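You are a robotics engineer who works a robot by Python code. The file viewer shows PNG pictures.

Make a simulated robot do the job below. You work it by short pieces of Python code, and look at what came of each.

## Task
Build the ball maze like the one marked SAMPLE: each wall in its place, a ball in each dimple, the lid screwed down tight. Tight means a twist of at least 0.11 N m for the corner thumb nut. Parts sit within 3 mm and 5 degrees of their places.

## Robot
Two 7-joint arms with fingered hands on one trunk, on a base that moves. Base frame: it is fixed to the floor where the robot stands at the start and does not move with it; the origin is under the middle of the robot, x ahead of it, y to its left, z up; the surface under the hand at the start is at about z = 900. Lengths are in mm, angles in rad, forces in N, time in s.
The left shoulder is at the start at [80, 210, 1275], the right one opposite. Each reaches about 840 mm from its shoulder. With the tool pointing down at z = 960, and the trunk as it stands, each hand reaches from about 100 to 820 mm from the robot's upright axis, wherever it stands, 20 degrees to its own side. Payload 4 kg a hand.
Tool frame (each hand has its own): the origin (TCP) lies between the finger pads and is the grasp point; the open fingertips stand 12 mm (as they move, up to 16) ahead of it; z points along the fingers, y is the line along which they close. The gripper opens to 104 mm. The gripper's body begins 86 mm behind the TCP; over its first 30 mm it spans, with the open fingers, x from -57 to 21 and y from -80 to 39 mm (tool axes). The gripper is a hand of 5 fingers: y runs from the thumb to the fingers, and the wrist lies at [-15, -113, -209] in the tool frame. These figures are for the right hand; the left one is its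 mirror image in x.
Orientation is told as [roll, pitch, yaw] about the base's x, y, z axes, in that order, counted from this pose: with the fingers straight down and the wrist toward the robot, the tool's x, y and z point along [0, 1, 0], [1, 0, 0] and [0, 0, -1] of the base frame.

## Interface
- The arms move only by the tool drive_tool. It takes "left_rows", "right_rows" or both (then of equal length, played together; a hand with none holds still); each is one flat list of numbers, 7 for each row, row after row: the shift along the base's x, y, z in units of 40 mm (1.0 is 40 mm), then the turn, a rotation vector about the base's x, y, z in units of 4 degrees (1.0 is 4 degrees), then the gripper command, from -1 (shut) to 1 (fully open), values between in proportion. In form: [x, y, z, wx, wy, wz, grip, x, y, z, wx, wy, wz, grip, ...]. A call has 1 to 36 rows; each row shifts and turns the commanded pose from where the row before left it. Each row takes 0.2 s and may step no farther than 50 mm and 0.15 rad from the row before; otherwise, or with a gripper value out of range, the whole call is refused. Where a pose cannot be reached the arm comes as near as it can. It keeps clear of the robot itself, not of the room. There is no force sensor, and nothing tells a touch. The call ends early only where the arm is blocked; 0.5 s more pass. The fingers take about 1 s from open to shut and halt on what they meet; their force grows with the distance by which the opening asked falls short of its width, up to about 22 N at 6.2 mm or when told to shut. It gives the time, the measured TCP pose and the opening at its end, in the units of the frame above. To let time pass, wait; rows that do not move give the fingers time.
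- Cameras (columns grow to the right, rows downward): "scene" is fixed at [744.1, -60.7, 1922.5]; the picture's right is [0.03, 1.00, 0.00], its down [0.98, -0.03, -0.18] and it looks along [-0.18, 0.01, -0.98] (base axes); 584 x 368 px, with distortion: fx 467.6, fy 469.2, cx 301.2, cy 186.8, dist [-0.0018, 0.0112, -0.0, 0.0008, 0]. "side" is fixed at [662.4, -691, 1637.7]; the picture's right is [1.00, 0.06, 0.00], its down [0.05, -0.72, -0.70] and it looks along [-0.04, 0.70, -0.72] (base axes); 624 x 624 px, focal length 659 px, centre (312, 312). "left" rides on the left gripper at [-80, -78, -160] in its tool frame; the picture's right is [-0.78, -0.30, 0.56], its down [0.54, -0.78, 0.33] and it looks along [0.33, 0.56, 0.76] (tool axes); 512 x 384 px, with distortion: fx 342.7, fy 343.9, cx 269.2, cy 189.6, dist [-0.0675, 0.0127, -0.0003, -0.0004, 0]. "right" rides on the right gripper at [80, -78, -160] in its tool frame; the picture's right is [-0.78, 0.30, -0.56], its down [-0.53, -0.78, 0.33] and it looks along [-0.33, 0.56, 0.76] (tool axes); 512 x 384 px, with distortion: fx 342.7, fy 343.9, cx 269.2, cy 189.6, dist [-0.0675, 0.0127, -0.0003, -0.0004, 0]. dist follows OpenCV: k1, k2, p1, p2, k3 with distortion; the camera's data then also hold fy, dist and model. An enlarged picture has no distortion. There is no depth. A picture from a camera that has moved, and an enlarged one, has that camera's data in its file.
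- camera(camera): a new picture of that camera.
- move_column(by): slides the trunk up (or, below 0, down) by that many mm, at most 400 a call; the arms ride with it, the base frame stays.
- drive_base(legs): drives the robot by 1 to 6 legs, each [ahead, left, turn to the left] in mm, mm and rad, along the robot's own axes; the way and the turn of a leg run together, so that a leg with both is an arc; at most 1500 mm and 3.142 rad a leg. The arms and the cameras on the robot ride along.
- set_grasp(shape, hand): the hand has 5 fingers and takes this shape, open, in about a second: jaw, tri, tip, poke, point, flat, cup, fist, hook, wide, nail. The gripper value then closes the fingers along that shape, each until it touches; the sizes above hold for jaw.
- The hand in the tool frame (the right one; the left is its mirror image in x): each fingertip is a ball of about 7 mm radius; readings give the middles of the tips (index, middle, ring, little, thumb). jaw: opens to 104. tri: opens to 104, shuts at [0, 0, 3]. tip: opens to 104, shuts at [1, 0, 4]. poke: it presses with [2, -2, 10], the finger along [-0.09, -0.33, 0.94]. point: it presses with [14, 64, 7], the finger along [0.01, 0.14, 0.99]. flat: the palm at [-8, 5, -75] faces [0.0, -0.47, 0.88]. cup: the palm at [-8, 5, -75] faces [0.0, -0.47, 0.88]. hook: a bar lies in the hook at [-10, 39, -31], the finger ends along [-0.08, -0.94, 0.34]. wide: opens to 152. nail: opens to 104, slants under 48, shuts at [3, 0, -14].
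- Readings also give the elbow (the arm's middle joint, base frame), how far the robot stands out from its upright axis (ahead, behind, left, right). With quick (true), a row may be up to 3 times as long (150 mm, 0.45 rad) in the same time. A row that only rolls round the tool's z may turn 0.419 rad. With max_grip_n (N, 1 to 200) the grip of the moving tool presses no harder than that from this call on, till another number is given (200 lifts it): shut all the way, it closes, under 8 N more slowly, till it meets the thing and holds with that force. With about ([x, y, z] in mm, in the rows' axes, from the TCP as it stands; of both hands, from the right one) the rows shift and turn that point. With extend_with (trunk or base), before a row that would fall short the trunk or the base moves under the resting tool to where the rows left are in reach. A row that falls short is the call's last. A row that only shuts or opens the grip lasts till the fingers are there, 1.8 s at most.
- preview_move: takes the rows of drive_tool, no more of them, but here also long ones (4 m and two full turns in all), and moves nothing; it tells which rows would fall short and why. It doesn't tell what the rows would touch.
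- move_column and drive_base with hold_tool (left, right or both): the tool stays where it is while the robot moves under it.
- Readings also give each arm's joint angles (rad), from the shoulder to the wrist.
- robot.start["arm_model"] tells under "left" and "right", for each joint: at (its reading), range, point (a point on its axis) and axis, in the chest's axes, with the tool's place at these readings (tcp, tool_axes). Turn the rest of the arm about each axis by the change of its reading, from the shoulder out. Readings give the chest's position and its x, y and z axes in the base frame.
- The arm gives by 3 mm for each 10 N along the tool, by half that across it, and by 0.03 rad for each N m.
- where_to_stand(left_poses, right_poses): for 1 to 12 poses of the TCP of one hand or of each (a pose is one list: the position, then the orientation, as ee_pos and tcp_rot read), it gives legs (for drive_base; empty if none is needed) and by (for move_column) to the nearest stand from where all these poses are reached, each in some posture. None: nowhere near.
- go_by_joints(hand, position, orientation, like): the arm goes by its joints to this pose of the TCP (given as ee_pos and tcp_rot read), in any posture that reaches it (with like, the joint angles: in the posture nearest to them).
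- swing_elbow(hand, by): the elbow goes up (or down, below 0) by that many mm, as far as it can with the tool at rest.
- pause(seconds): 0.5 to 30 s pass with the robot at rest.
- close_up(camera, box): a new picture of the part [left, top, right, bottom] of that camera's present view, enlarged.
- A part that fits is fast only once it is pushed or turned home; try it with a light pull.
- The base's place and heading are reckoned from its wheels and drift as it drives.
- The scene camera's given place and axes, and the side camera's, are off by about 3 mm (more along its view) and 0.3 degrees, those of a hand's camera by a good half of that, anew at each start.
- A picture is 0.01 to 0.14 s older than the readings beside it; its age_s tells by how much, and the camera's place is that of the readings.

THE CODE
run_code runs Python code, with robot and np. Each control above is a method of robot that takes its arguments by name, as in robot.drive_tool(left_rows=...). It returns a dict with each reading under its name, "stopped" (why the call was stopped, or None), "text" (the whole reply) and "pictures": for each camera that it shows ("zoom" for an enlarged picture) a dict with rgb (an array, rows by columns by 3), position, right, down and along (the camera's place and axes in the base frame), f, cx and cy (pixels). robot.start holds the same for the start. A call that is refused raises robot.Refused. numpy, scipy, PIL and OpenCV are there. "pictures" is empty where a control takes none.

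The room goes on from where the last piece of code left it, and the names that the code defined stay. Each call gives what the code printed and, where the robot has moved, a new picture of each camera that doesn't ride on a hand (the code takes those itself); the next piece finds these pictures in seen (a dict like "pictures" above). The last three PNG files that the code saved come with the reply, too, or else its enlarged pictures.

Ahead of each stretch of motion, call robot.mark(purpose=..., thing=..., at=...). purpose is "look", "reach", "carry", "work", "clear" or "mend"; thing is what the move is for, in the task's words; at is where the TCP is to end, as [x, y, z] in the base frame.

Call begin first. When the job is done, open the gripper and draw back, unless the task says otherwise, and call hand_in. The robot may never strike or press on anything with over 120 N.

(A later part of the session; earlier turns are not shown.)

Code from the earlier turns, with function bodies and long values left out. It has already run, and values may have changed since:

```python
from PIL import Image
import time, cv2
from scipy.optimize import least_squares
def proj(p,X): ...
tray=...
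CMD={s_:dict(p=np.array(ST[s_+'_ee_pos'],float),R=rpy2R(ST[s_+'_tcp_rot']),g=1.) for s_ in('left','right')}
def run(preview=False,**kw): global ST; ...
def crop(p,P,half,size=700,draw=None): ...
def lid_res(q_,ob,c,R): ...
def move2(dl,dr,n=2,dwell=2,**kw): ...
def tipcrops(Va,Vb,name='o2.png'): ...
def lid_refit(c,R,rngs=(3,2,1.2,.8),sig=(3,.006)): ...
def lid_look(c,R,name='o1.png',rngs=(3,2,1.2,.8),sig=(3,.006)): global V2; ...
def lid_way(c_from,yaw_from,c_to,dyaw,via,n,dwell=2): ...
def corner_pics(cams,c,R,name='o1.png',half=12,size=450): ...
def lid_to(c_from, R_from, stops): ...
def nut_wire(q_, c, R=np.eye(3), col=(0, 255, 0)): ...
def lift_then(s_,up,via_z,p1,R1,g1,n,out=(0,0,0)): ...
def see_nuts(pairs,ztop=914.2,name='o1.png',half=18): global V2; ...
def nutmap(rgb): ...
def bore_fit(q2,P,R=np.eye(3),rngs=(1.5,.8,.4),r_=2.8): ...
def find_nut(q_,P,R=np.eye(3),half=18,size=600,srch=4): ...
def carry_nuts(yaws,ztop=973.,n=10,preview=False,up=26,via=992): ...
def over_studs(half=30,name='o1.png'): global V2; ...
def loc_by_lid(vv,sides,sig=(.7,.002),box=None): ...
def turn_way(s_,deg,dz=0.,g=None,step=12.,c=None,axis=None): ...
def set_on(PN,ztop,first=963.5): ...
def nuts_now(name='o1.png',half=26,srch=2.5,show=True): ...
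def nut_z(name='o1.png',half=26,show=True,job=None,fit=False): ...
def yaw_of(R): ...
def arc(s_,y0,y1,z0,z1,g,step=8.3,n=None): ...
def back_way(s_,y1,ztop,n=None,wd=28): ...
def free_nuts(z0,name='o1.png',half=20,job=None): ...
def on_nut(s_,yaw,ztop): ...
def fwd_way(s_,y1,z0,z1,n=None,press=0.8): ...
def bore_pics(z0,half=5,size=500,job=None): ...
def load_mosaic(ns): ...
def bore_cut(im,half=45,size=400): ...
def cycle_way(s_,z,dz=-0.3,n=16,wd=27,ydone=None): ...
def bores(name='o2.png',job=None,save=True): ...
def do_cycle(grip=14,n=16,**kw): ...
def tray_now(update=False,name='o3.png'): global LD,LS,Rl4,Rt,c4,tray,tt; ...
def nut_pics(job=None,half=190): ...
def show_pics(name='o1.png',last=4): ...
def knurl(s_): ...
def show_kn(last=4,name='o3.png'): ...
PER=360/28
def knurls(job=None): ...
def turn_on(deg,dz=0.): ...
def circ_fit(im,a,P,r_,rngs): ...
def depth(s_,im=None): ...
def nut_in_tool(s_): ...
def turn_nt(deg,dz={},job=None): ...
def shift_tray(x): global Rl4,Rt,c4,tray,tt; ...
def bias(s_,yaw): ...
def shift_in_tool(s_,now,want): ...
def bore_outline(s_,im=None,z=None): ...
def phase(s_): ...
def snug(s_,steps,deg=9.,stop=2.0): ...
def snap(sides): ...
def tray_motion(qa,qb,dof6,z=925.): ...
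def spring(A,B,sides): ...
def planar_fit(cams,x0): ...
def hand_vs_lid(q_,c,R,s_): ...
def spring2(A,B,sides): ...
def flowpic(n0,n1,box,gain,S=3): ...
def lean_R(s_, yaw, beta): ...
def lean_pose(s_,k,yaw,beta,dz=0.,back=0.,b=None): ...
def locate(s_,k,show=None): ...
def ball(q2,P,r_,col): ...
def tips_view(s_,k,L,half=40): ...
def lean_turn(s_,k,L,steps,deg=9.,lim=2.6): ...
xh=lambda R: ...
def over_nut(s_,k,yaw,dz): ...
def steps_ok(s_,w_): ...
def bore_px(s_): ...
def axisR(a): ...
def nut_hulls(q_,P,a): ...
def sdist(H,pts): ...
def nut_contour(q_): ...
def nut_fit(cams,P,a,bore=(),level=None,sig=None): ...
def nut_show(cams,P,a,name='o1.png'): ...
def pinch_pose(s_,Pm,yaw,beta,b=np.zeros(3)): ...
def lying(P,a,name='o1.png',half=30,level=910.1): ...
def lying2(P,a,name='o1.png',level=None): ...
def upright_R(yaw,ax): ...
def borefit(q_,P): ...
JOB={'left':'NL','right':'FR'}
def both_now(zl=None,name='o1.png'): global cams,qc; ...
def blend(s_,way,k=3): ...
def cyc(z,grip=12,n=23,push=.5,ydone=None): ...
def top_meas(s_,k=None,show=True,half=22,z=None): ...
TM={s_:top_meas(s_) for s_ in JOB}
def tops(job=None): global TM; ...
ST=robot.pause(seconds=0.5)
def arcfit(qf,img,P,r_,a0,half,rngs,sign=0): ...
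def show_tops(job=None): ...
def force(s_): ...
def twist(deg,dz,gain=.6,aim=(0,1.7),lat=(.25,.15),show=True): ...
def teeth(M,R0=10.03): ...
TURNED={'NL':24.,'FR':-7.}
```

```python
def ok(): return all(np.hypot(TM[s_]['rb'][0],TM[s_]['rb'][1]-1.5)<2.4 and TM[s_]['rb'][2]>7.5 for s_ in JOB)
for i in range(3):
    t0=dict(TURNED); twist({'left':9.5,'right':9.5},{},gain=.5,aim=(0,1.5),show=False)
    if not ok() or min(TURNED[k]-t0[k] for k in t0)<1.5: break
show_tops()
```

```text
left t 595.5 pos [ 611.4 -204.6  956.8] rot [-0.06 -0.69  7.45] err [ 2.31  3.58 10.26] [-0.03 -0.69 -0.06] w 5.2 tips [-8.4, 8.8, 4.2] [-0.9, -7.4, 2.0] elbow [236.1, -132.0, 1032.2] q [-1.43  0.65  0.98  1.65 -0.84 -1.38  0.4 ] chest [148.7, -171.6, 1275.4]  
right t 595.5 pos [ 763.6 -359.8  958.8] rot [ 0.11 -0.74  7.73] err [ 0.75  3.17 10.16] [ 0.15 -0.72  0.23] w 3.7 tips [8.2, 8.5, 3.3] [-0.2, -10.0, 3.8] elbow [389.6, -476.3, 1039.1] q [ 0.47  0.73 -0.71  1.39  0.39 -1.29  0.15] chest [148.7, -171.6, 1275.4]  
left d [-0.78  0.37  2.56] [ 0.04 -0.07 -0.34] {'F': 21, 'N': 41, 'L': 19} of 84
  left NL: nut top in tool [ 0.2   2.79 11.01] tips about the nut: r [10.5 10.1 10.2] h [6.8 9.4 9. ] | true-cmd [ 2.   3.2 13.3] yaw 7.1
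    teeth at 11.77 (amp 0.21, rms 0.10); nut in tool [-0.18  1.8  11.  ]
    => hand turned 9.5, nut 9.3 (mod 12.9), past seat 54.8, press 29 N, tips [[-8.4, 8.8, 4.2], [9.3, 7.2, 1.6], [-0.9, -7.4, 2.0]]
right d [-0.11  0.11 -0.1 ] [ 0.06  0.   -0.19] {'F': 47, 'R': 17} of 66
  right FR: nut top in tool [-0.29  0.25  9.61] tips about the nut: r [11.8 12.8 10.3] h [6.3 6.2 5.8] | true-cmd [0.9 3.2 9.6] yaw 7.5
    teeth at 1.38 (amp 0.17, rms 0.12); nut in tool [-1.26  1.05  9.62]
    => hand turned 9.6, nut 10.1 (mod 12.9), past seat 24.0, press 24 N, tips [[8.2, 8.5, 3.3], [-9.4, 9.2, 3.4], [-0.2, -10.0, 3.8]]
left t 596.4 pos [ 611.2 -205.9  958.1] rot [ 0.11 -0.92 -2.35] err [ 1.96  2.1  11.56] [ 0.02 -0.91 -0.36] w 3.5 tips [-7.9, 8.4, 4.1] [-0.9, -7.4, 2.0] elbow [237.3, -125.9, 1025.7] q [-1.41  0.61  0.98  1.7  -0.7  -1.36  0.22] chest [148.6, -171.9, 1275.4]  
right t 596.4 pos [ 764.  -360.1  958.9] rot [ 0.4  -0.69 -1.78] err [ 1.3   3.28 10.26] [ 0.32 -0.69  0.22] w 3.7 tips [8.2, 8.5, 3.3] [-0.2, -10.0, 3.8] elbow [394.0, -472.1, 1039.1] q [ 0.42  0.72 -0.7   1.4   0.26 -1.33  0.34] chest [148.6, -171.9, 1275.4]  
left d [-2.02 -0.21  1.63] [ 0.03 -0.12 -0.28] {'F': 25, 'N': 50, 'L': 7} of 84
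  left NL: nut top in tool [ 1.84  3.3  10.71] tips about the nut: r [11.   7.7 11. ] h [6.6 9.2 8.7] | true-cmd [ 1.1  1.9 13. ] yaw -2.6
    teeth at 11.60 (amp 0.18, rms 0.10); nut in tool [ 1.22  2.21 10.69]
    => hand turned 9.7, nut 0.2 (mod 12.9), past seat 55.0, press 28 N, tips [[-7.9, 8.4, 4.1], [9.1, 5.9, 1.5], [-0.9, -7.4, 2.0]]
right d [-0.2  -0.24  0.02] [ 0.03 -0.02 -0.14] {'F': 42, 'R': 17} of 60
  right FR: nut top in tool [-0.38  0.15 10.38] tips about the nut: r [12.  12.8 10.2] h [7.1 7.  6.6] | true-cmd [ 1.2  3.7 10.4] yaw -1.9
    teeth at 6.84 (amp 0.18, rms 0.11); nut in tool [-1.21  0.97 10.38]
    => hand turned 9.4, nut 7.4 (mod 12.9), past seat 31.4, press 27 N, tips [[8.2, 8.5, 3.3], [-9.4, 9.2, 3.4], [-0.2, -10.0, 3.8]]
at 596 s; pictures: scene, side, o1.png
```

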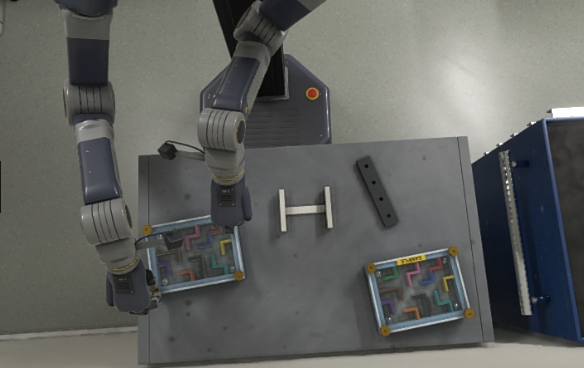

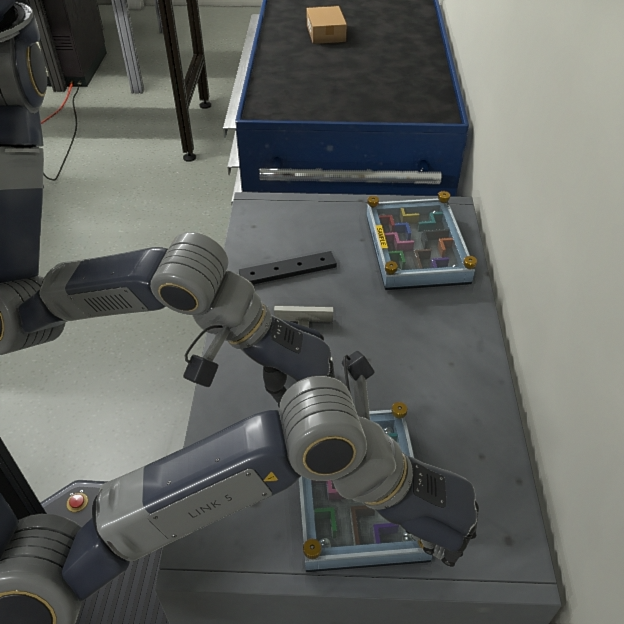

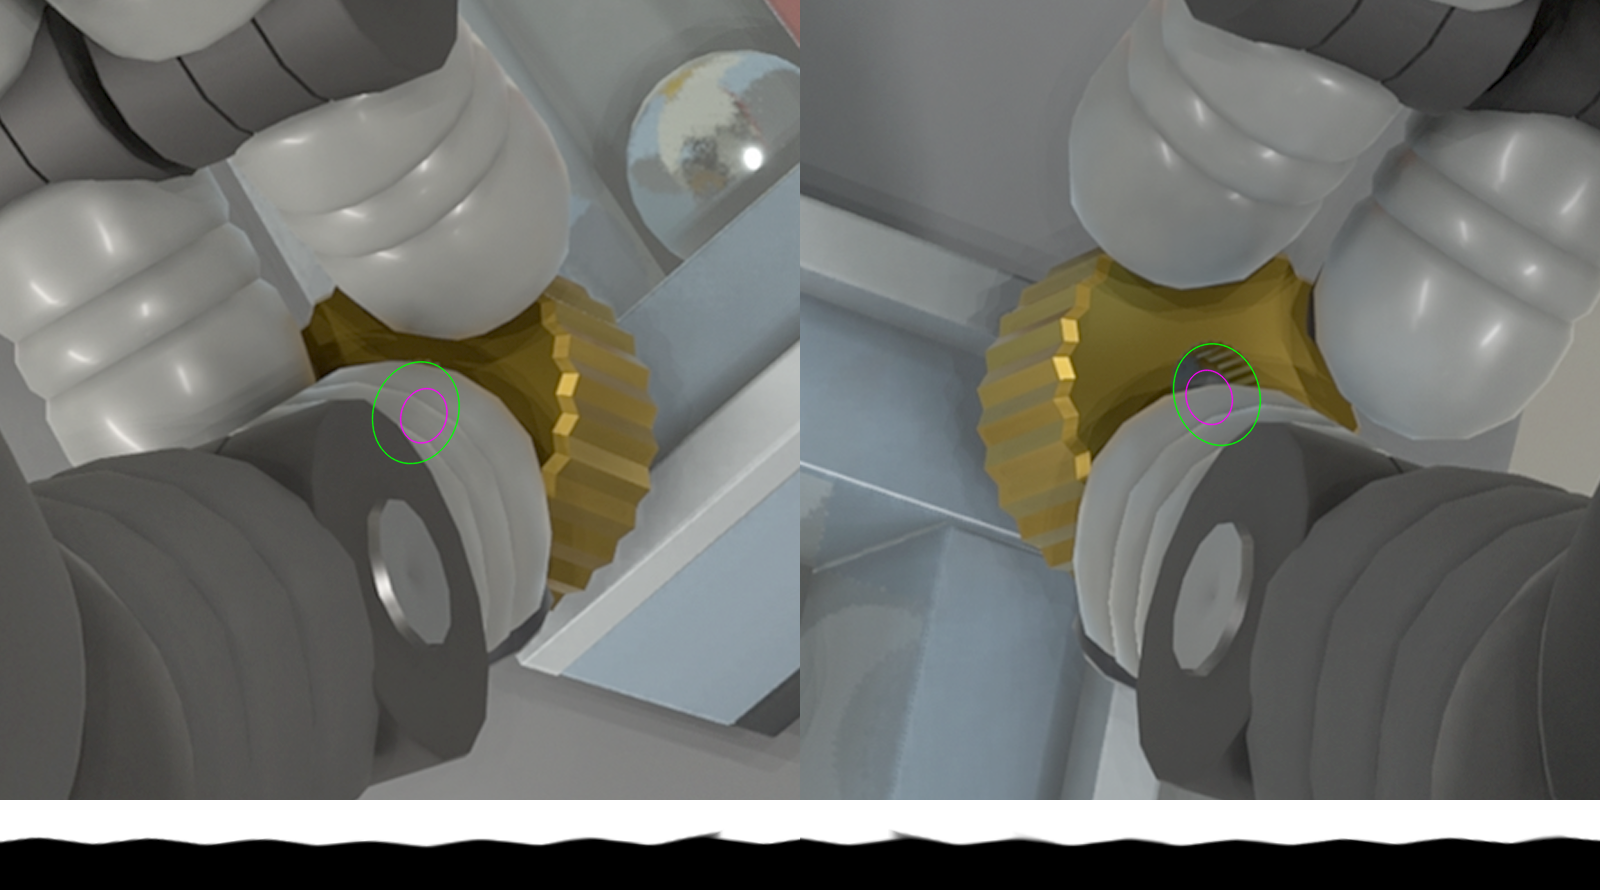

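```python
twist({'left':9.5,'right':9.5},{'left':4.3},gain=.6,aim=(0,1.5),lat=(.2,.25),show=False)
if ok(): twist({'left':8,'right':8},{},gain=.6,aim=(0,1.5),show=False)
show_tops()
```

```text
left t 597.7 pos [ 611.4 -207.2  956.8] rot [  0.    -0.57 -11.8 ] err [ 2.54  0.91 14.56] [-0.17 -0.54 -0.31] w 5.4 tips [-9.1, 7.5, 4.1] [-0.1, -5.4, 1.3] elbow [243.0, -119.9, 1018.3] q [-1.38  0.58  0.98  1.73 -0.55 -1.36  0.03] chest [147.6, -171.6, 1275.9]  
right t 597.7 pos [ 762.2 -361.6  959.6] rot [  0.52  -1.03 -11.  ] err [-0.19  2.25 10.96] [ 0.25 -1.09  0.5 ] w 4.2 tips [8.2, 8.5, 3.3] [-0.2, -10.0, 3.8] elbow [394.9, -464.5, 1037.6] q [ 0.38  0.71 -0.69  1.41  0.13 -1.38  0.53] chest [147.6, -171.6, 1275.9]  
left d [-2.86 -0.31  2.33] [ 0.   -0.22 -0.21] {'F': 28, 'N': 53, 'L': 2} of 84
  left NL: nut top in tool [ 5.31  4.79 10.  ] tips about the nut: r [14.7  4.1 11.5] h [5.9 9.  8.7] | true-cmd [-0.9 -0.5 16.6] yaw -12.0
    teeth at 11.26 (amp 0.18, rms 0.11); nut in tool [3.68 3.95 9.98]
    => hand turned 9.4, nut 0.3 (mod 12.9), past seat 55.3, press 40 N, tips [[-9.1, 7.5, 4.1], [9.4, 4.6, 1.0], [-0.1, -5.4, 1.3]]
right d [ 0.3   1.1  -0.33] [ 0.04 -0.01 -0.16] {'F': 39, 'R': 16} of 56
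  right FR: nut top in tool [ 0.65  0.98 10.86] tips about the nut: r [10.7 12.6 11. ] h [7.6 6.7 7.1] | true-cmd [ 0.4  3.4 10.9] yaw -11.2
    teeth at 2.82 (amp 0.18, rms 0.11); nut in tool [-0.1   1.81 10.87]
    => hand turned 9.3, nut 4.0 (mod 12.9), past seat 35.4, press 29 N, tips [[8.2, 8.5, 3.3], [-8.2, 9.9, 4.2], [-0.2, -10.0, 3.8]]
at 598 s; pictures: scene, side, o1.png
```

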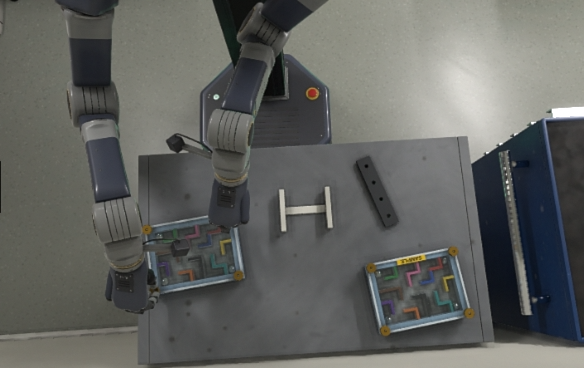

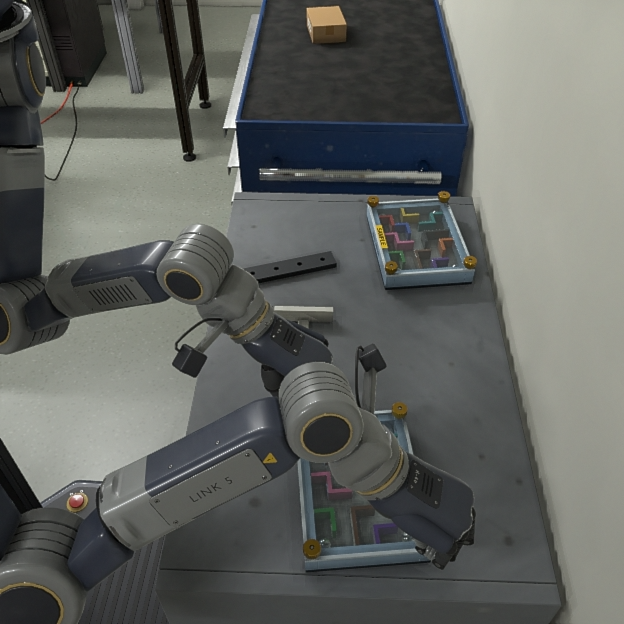

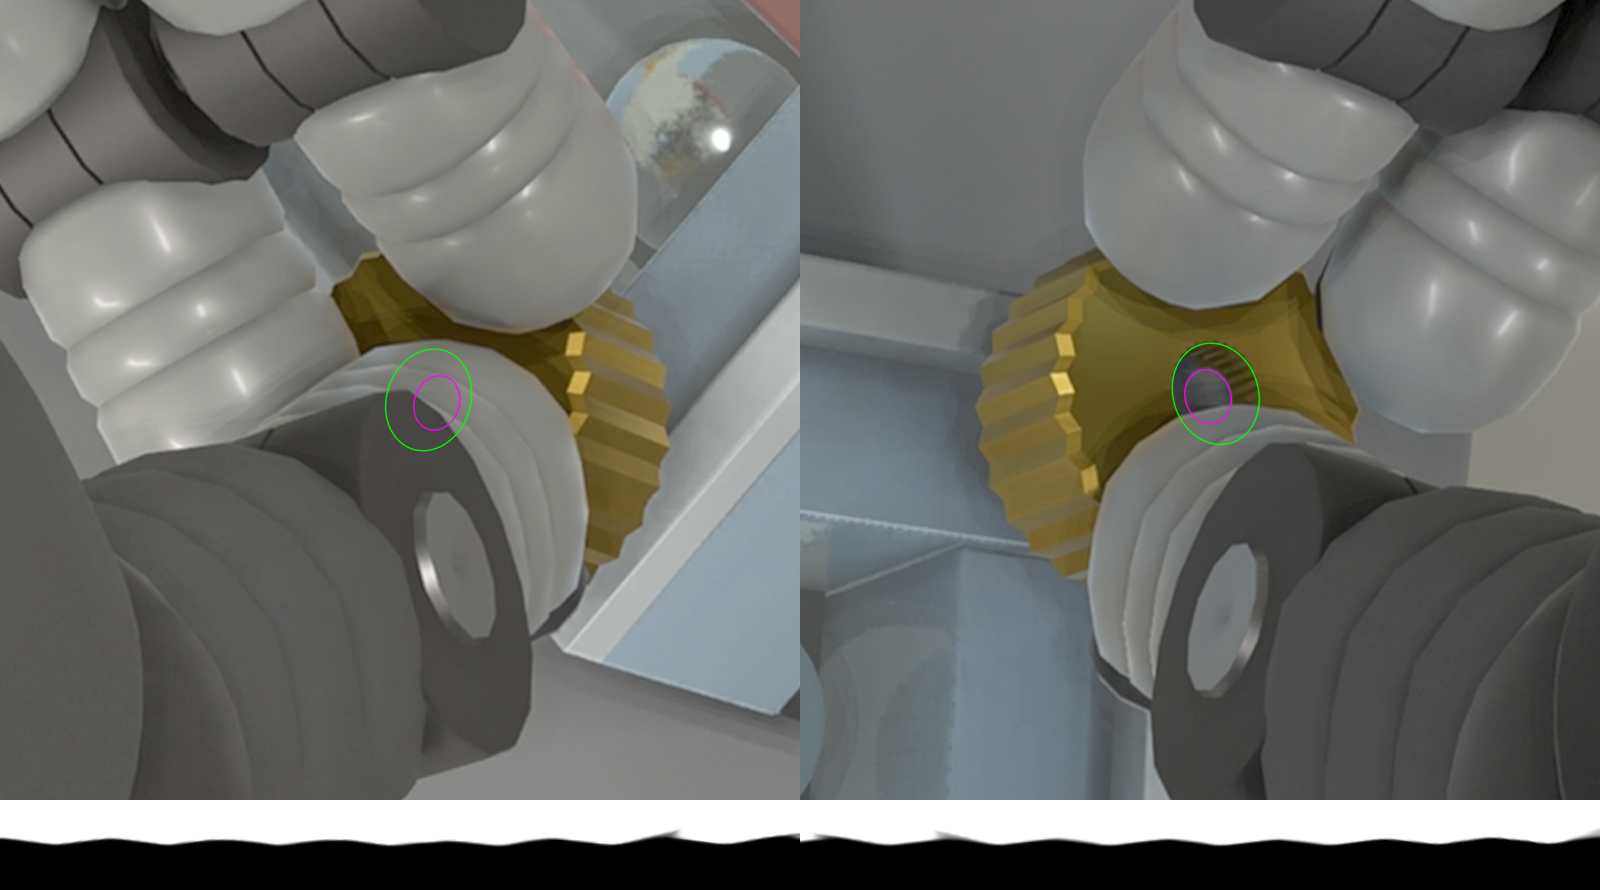

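```python
c=CMD['left']; r=TM['left']['rb']; p=c['p']+[0,0,7.]+[1.2,1.2,0]+c['R']@[1.8,1.2,0]
robot.mark(purpose='work',thing='thumb nuts',at=p.round(1).tolist()); run(left=[(p,c['R'],c['g'],2)])
for s_ in JOB: TM[s_]=top_meas(s_); teeth(TM[s_]); print('   press %.0f'%force(s_))
def okr(s_): return np.hypot(TM[s_]['rb'][0],TM[s_]['rb'][1]-1.5)<2.4 and TM[s_]['rb'][2]>7.5
def twist1(s_,deg,dz=0.,**kw):
    global JOB
    J=JOB; JOB={s_:J[s_]}
    try: twist({s_:deg},{s_:dz},**kw)
    finally: JOB=J
if okr('right'): twist1('right',9.,gain=.4,aim=(-.7,1.5),show=False)
show_tops()
```

```text
left t 598.6 pos [ 612.6 -207.3  956.9] rot [  0.     0.   -12.03] err [ 1.   -1.91  7.65] [-0.06  0.02 -0.54] w 2.7 tips [-9.3, 6.9, 3.9] [0.1, -5.7, 2.4] elbow [243.0, -124.0, 1020.0] q [-1.36  0.59  0.98  1.72 -0.55 -1.38  0.01] chest [148.9, -171.6, 1274.2]  
left d [-2.76 -2.52  2.12] [-0.03 -0.34 -0.13] {'F': 29, 'N': 51, 'L': 3} of 88
  left NL: nut top in tool [ 7.29  3.02 10.  ] tips about the nut: r [17.   2.4 11.3] h [6.1 8.8 7.6] | true-cmd [-2.2 -5.5  9.6] yaw -12.2
    teeth at 11.56 (amp 0.18, rms 0.11); nut in tool [ 3.43  3.08 10.01]
   press 17
right d [ 0.43  0.51 -0.09] [ 0.02 -0.   -0.05] {'F': 39, 'R': 16} of 58
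  right FR: nut top in tool [ 0.54 -0.28  9.61] tips about the nut: r [11.7 12.9  9.7] h [6.3 5.9 5.8] | true-cmd [1.7 3.2 9.6] yaw -11.1
    teeth at 0.66 (amp 0.18, rms 0.12); nut in tool [-0.26  0.59  9.61]
   press 24
right t 599.5 pos [ 763.3 -362.6  958.7] rot [  0.52  -0.57 -20.4 ] err [ 1.06  0.81 10.06] [ 0.23 -0.68  0.1 ] w 4.3 tips [8.2, 8.5, 3.3] [-0.2, -10.0, 3.8] elbow [403.1, -460.1, 1042.3] q [ 0.34  0.73 -0.71  1.39  0.04 -1.45  0.72] chest [149.3, -171.8, 1274.5]  
right d [ 0.29  1.03 -0.39] [-0.01 -0.03  0.08] {'F': 37, 'R': 17} of 54
  right FR: nut top in tool [ 1.4  -0.64  9.88] tips about the nut: r [11.4 13.8  9.5] h [6.6 6.2 6.1] | true-cmd [1.9 1.9 9.9] yaw -20.3
    teeth at 11.43 (amp 0.17, rms 0.11); nut in tool [0.69 0.27 9.88]
    => hand turned 9.2, nut 2.1 (mod 12.9), past seat 37.5, press 25 N, tips [[8.2, 8.5, 3.3], [-8.9, 8.5, 3.7], [-0.2, -10.0, 3.8]]
at 599 s; pictures: scene, side, o1.png
```

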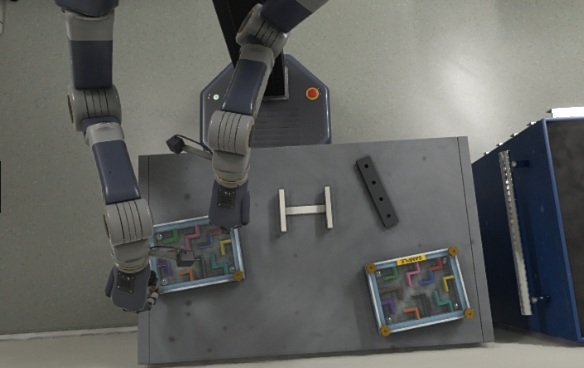

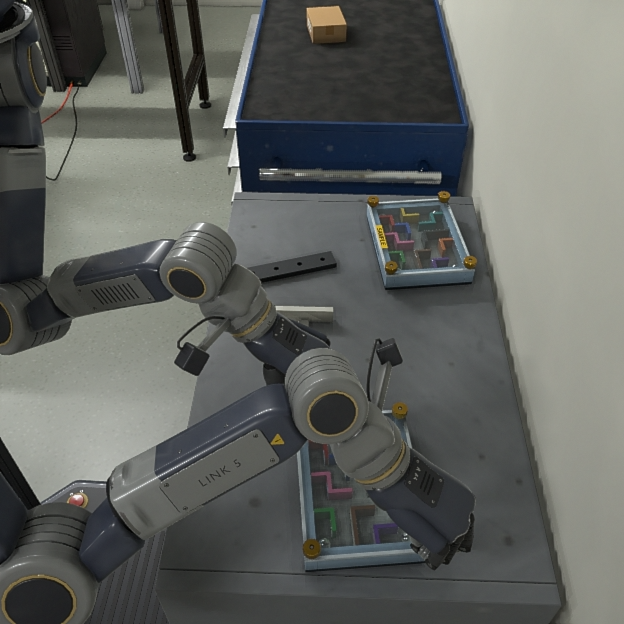

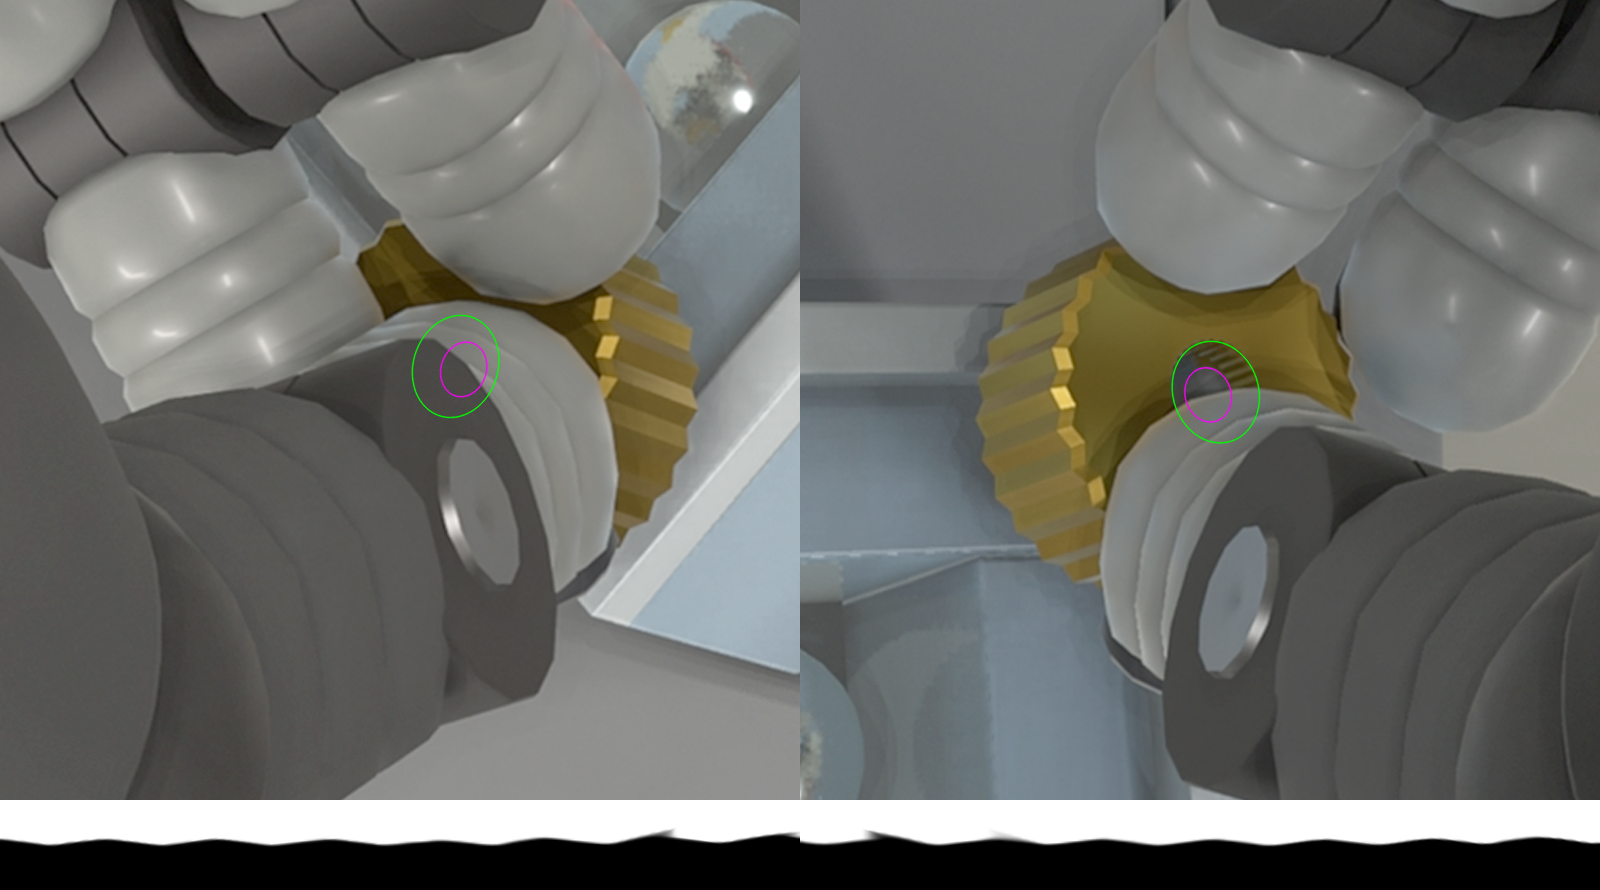

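```python
TURNED['FR']+=2.2
twist1('right',9.,5.,gain=.7,aim=(-.7,1.5),lat=(.3,.3),show=False)
show_tops({'right':'FR'})
```

```text
right t 600.8 pos [ 762.4 -363.2  958. ] rot [  0.52  -1.03 -29.16] err [ 1.93  0.33 14.36] [-0.1  -1.11  0.33] w 5.1 tips [9.4, 7.1, 3.6] [0.1, -7.5, 2.4] elbow [407.6, -447.2, 1042.3] q [ 0.28  0.74 -0.69  1.36 -0.04 -1.51  0.88] chest [149.4, -171.7, 1274.6]  
right d [ 0.85  1.03 -0.34] [ 0.   -0.01  0.03] {'F': 37, 'R': 16} of 56
  right FR: nut top in tool [ 1.77 -1.44  8.21] tips about the nut: r [11.5 14.4  6.3] h [4.6 5.8 5.8] | true-cmd [ 3.9  1.3 13.2] yaw -29.2
    teeth at 3.80 (amp 0.17, rms 0.12); nut in tool [ 1.17 -0.49  8.22]
    => hand turned 8.9, nut 7.6 (mod 12.9), past seat 47.3, press 36 N, tips [[9.4, 7.1, 3.6], [-8.2, 8.9, 2.4], [0.1, -7.5, 2.4]]
at 601 s; pictures: scene, side, o1.png
```

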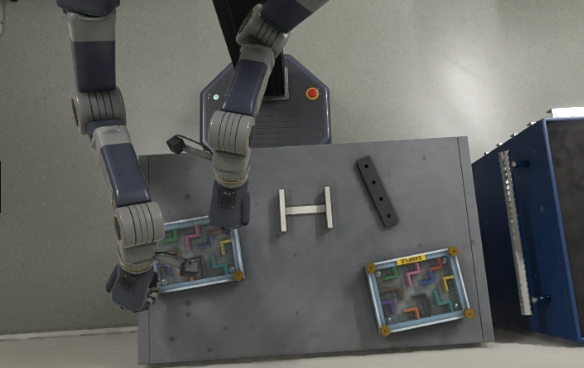

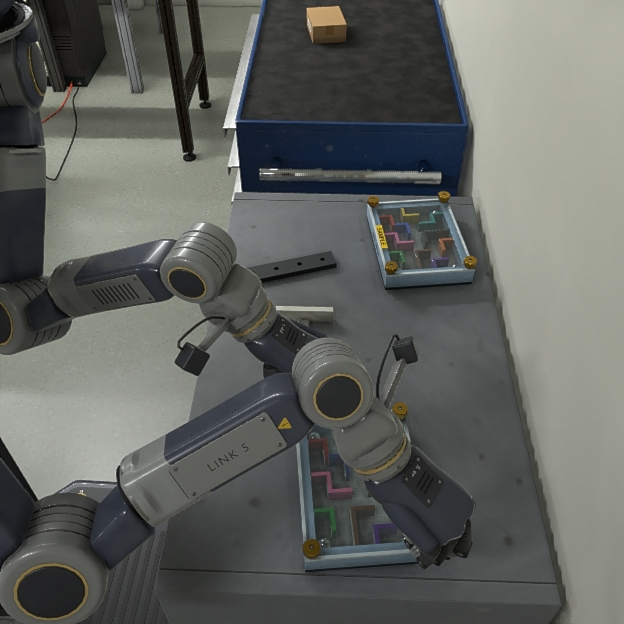

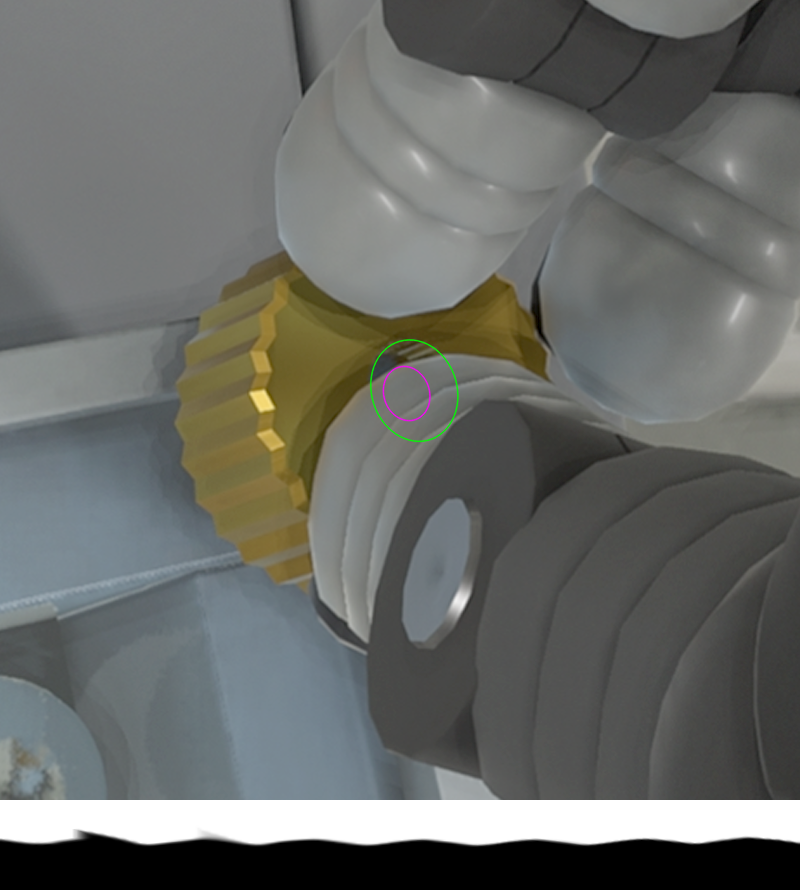

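```python
twist1('right',9.,0.,gain=1.2,aim=(-.5,1.3),show=False)
if okr('right'): twist1('right',9.,0.,gain=.8,aim=(-.5,1.3),show=False)
show_tops({'right':'FR'})
```

```text
right t 601.7 pos [ 760.9 -361.7  957.2] rot [  0.69  -0.86 -38.22] err [ 1.14 -1.1  13.56] [-0.04 -1.05  0.28] w 4.5 tips [9.1, 9.0, 4.2] [-0.9, -6.5, 2.2] elbow [417.6, -434.7, 1047.3] q [ 0.22  0.76 -0.67  1.31 -0.12 -1.58  1.04] chest [149.1, -172.1, 1274.5]  
right d [ 0.77  0.81 -0.36] [ 0.   -0.01  0.06] {'F': 36, 'R': 18} of 57
  right FR: nut top in tool [1.23 0.99 8.18] tips about the nut: r [11.2 11.1  7.8] h [4.  5.9 6. ] | true-cmd [ 2.7  0.3 13.2] yaw -38.2
    teeth at 12.70 (amp 0.18, rms 0.13); nut in tool [0.63 1.91 8.19]
    => hand turned 8.9, nut 4.0 (mod 12.9), past seat 51.3, press 36 N, tips [[9.1, 9.0, 4.2], [-8.7, 5.9, 2.3], [-0.9, -6.5, 2.2]]
right t 602.7 pos [ 761.9 -360.8  956. ] rot [  0.97  -0.63 -46.93] err [ 1.   -0.7  12.35] [ 0.17 -1.09  0.57] w 4.4 tips [9.3, 7.9, 3.5] [-1.4, -5.7, 2.0] elbow [427.8, -423.3, 1055.0] q [ 0.16  0.8  -0.65  1.24 -0.16 -1.66  1.18] chest [150.2, -173.6, 1275.7]  
right d [ 0.79  0.24 -0.13] [ 0.02 -0.04  0.23] {'F': 34, 'R': 16} of 51
  right FR: nut top in tool [ 0.11 -0.09  7.02] tips about the nut: r [12.2 11.1  5.8] h [3.5 5.7 5. ] | true-cmd [ 3.1 -0.  12. ] yaw -46.7
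    teeth at 10.32 (amp 0.17, rms 0.13); nut in tool [0.18 1.03 7.04]
    => hand turned 8.6, nut 2.4 (mod 12.9), past seat 53.7, press 32 N, tips [[9.3, 7.9, 3.5], [-9.1, 6.1, 1.3], [-1.4, -5.7, 2.0]]
at 603 s; pictures: scene, side, o1.png
```

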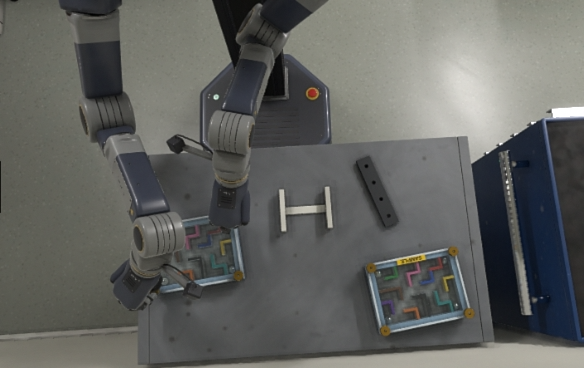

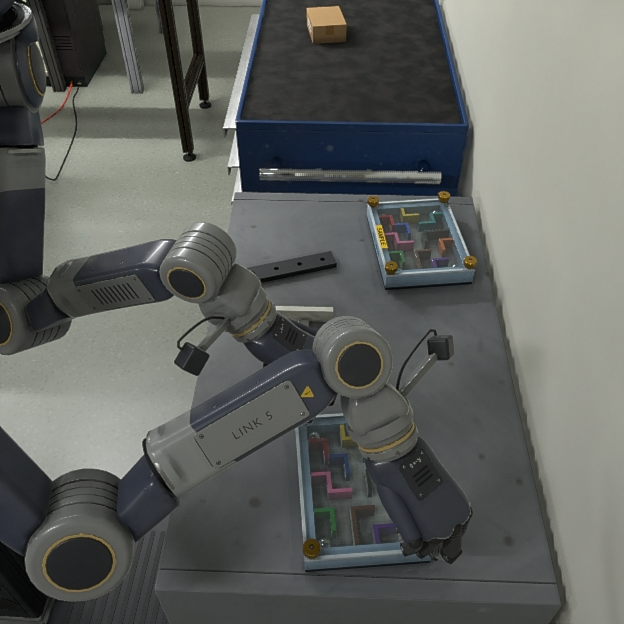

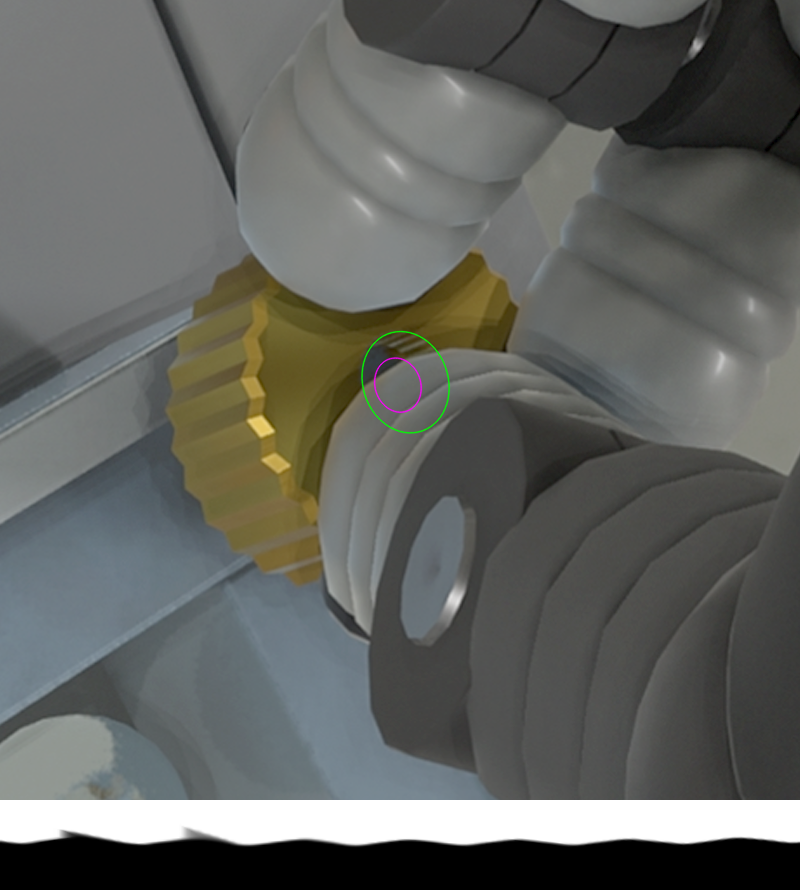

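```python
def snap(s_,tag):
    M=top_meas(s_); teeth(M); TM[s_]=M; q2=crop(M['qf'],M['Pb'],20,600); im=(255*(q2['rgb']/255.)**.65).astype(np.uint8); cv2.putText(im,tag,(8,24),0,.8,(0,255,0),2)
    for x in range(0,600,30): im[::30,x]=(255,0,0)
    print('    tips',M['T'].tolist(),'reading-cmd',(np.array(ST[s_+'_ee_pos'])-CMD[s_]['p']).round(1),'chest',ST['chest position']); return im
SN=[snap('right','0')]
c=CMD['right']; p=c['p']+c['R']@[0,-3.,0]
robot.mark(purpose='work',thing='thumb nut',at=p.round(1).tolist()); run(right=[(p,c['R'],c['g'],3)]); SN.append(snap('right','3'))
Image.fromarray(np.hstack(SN)).save('o1.png')
```

```text
right d [ 0.81  0.25 -0.14] [ 0.02 -0.04  0.24] {'F': 35, 'R': 16} of 52
  right FR: nut top in tool [ 0.09 -0.09  7.02] tips about the nut: r [12.2 11.1  5.8] h [3.5 5.7 5. ] | true-cmd [ 3.1 -0.  12. ] yaw -46.7
    teeth at 10.31 (amp 0.17, rms 0.13); nut in tool [0.18 1.03 7.03]
    tips [[9.3, 7.9, 3.5], [-9.1, 6.1, 1.3], [-1.4, -5.7, 2.0]] reading-cmd [ 1.  -0.7 12.4] chest [150.2, -173.6, 1275.7]
right t 603.8 pos [ 761.8 -360.6  957. ] rot [  0.97  -0.92 -47.33] err [ 2.93 -2.71 13.36] [-0.05 -1.28  0.17] w 5.0 tips [9.2, 9.1, 3.9] [-0.6, -4.9, 0.3] elbow [424.1, -427.8, 1055.2] q [ 0.16  0.79 -0.65  1.25 -0.17 -1.66  1.19] chest [149.6, -173.6, 1273.9]  
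right d [ 0.74  1.61 -0.7 ] [ 0.03 -0.04  0.36] {'F': 37, 'R': 15} of 55
  right FR: nut top in tool [-0.05  1.84  7.84] tips about the nut: r [11.8 10.4  6.8] h [3.9 5.8 7.5] | true-cmd [ 3.8 -0.7 12.8] yaw -47.0
    teeth at 10.36 (amp 0.17, rms 0.12); nut in tool [-0.    2.92  7.86]
    tips [[9.2, 9.1, 3.9], [-9.2, 6.7, 2.0], [-0.6, -4.9, 0.3]] reading-cmd [ 2.9 -2.7 13.4] chest [149.6, -173.6, 1273.9]
at 604 s; pictures: scene, side, o1.png
```

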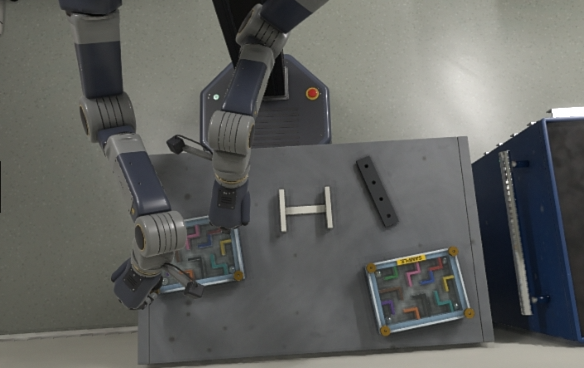

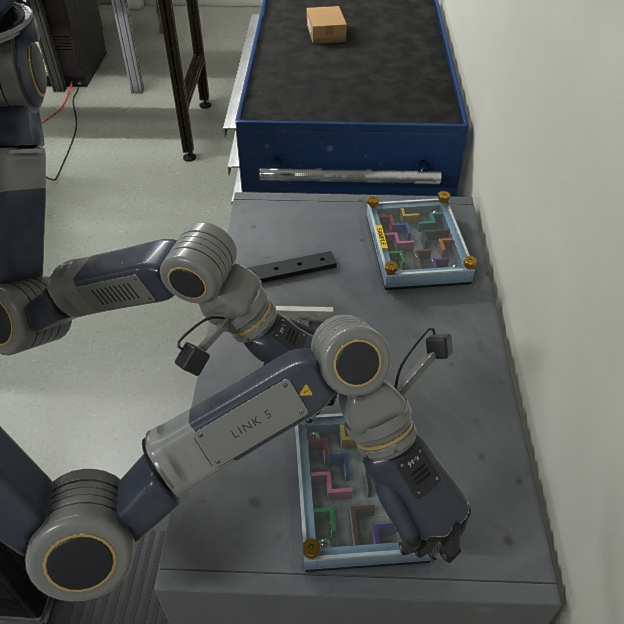

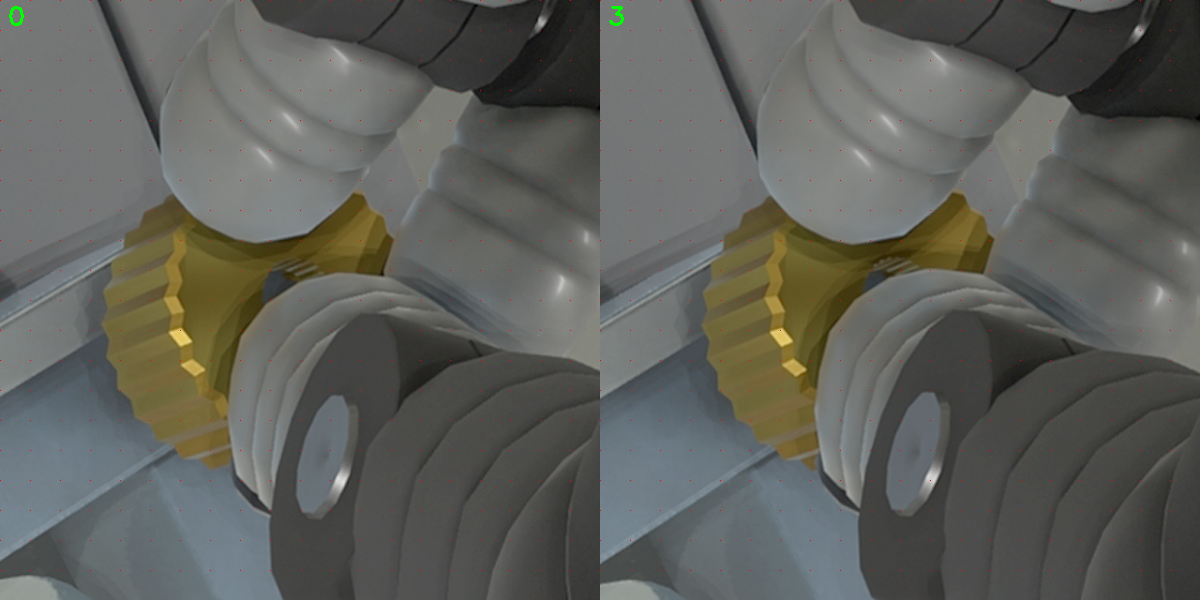

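```python
c=CMD['right']; p=c['p']+c['R']@[0,-3.,0]
run(right=[(p,c['R'],c['g'],3)]); SN.append(snap('right','6'))
Image.fromarray(np.hstack(SN[-3:])).save('o1.png')
```

```text
right t 604.9 pos [ 761.  -358.1  957.3] rot [  0.92  -1.32 -47.33] err [ 4.15 -2.42 13.66] [-0.38 -1.51  0.18] w 6.4 tips [9.7, 10.3, 3.9] [-0.6, -5.6, 0.5] elbow [425.6, -428.7, 1053.3] q [ 0.15  0.78 -0.65  1.26 -0.18 -1.66  1.19] chest [149.9, -173.8, 1274.0]  
right d [ 0.43  0.92 -0.5 ] [ 0.02 -0.02  0.28] {'F': 35, 'R': 14} of 50
  right FR: nut top in tool [0.28 3.27 7.74] tips about the nut: r [11.8 10.1  8.9] h [3.8 5.7 7.2] | true-cmd [ 4.6 -2.1 12.7] yaw -47.1
    teeth at 10.86 (amp 0.17, rms 0.12); nut in tool [0.29 4.29 7.77]
    tips [[9.7, 10.3, 3.9], [-9.2, 6.7, 2.0], [-0.6, -5.6, 0.5]] reading-cmd [ 4.2 -2.4 13.7] chest [149.9, -173.8, 1274.0]
at 605 s; pictures: scene, side, o1.png
```

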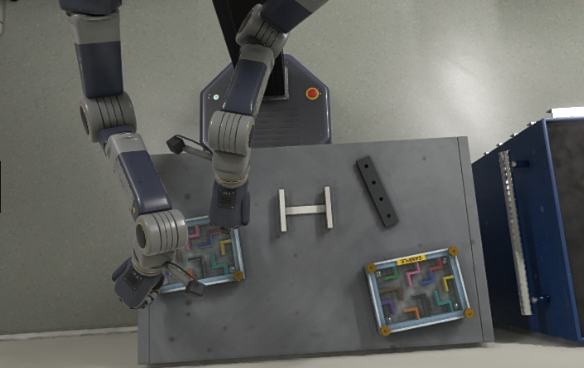

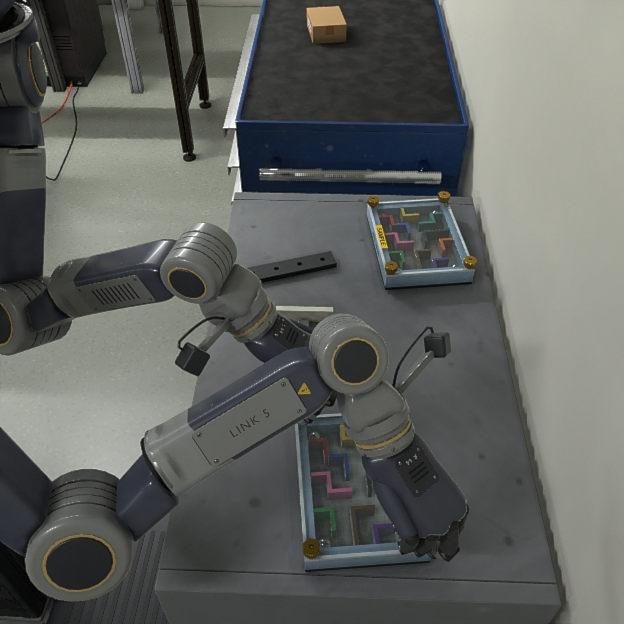

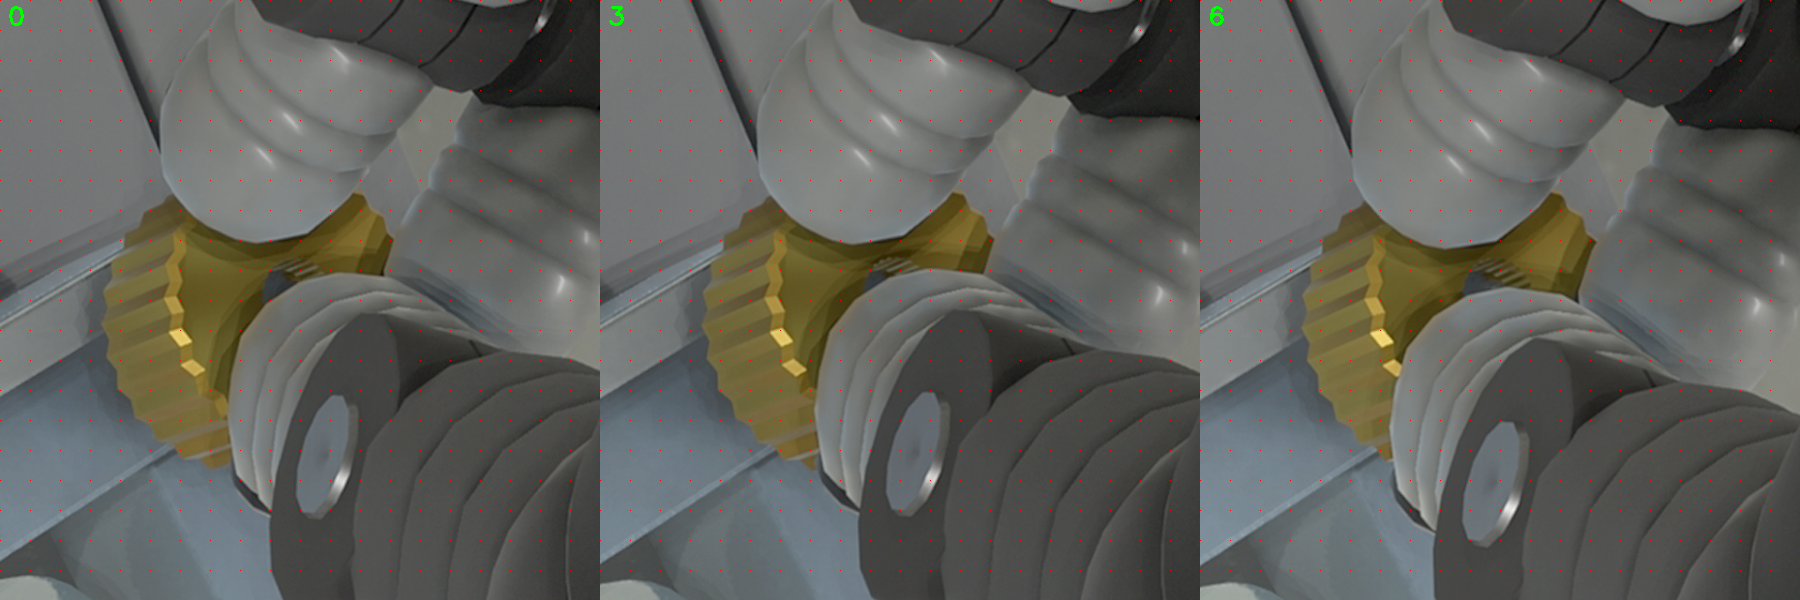

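```python
c=CMD['right']; p=c['p']+c['R']@[0,-3.,0]
run(right=[(p,c['R'],c['g'],3)]); SN.append(snap('right','9'))
Image.fromarray(np.hstack(SN[-3:])).save('o1.png')
```

```text
right t 606.0 pos [ 757.1 -356.8  958.1] rot [  0.8   -1.26 -47.33] err [ 2.28 -3.34 14.46] [-0.42 -1.39  0.17] w 5.7 tips [9.8, 12.0, 5.3] [0.3, -9.3, 1.8] elbow [425.6, -428.7, 1053.3] q [ 0.15  0.78 -0.65  1.26 -0.18 -1.67  1.2 ] chest [149.7, -173.9, 1274.0]  
right d [ 1.41  1.01 -0.51] [ 0.02 -0.04  0.17] {'F': 31, 'R': 14} of 47
  right FR: nut top in tool [0.55 6.1  8.8 ] tips about the nut: r [11.   9.8 15.4] h [3.5 6.8 7. ] | true-cmd [ 4.5 -2.4 13.7] yaw -47.2
    teeth at 10.94 (amp 0.17, rms 0.10); nut in tool [0.44 7.04 8.82]
    tips [[9.8, 12.0, 5.3], [-9.2, 6.7, 2.0], [0.3, -9.3, 1.8]] reading-cmd [ 2.3 -3.3 14.5] chest [149.7, -173.9, 1274.0]
at 606 s; pictures: scene, side, o1.png
```

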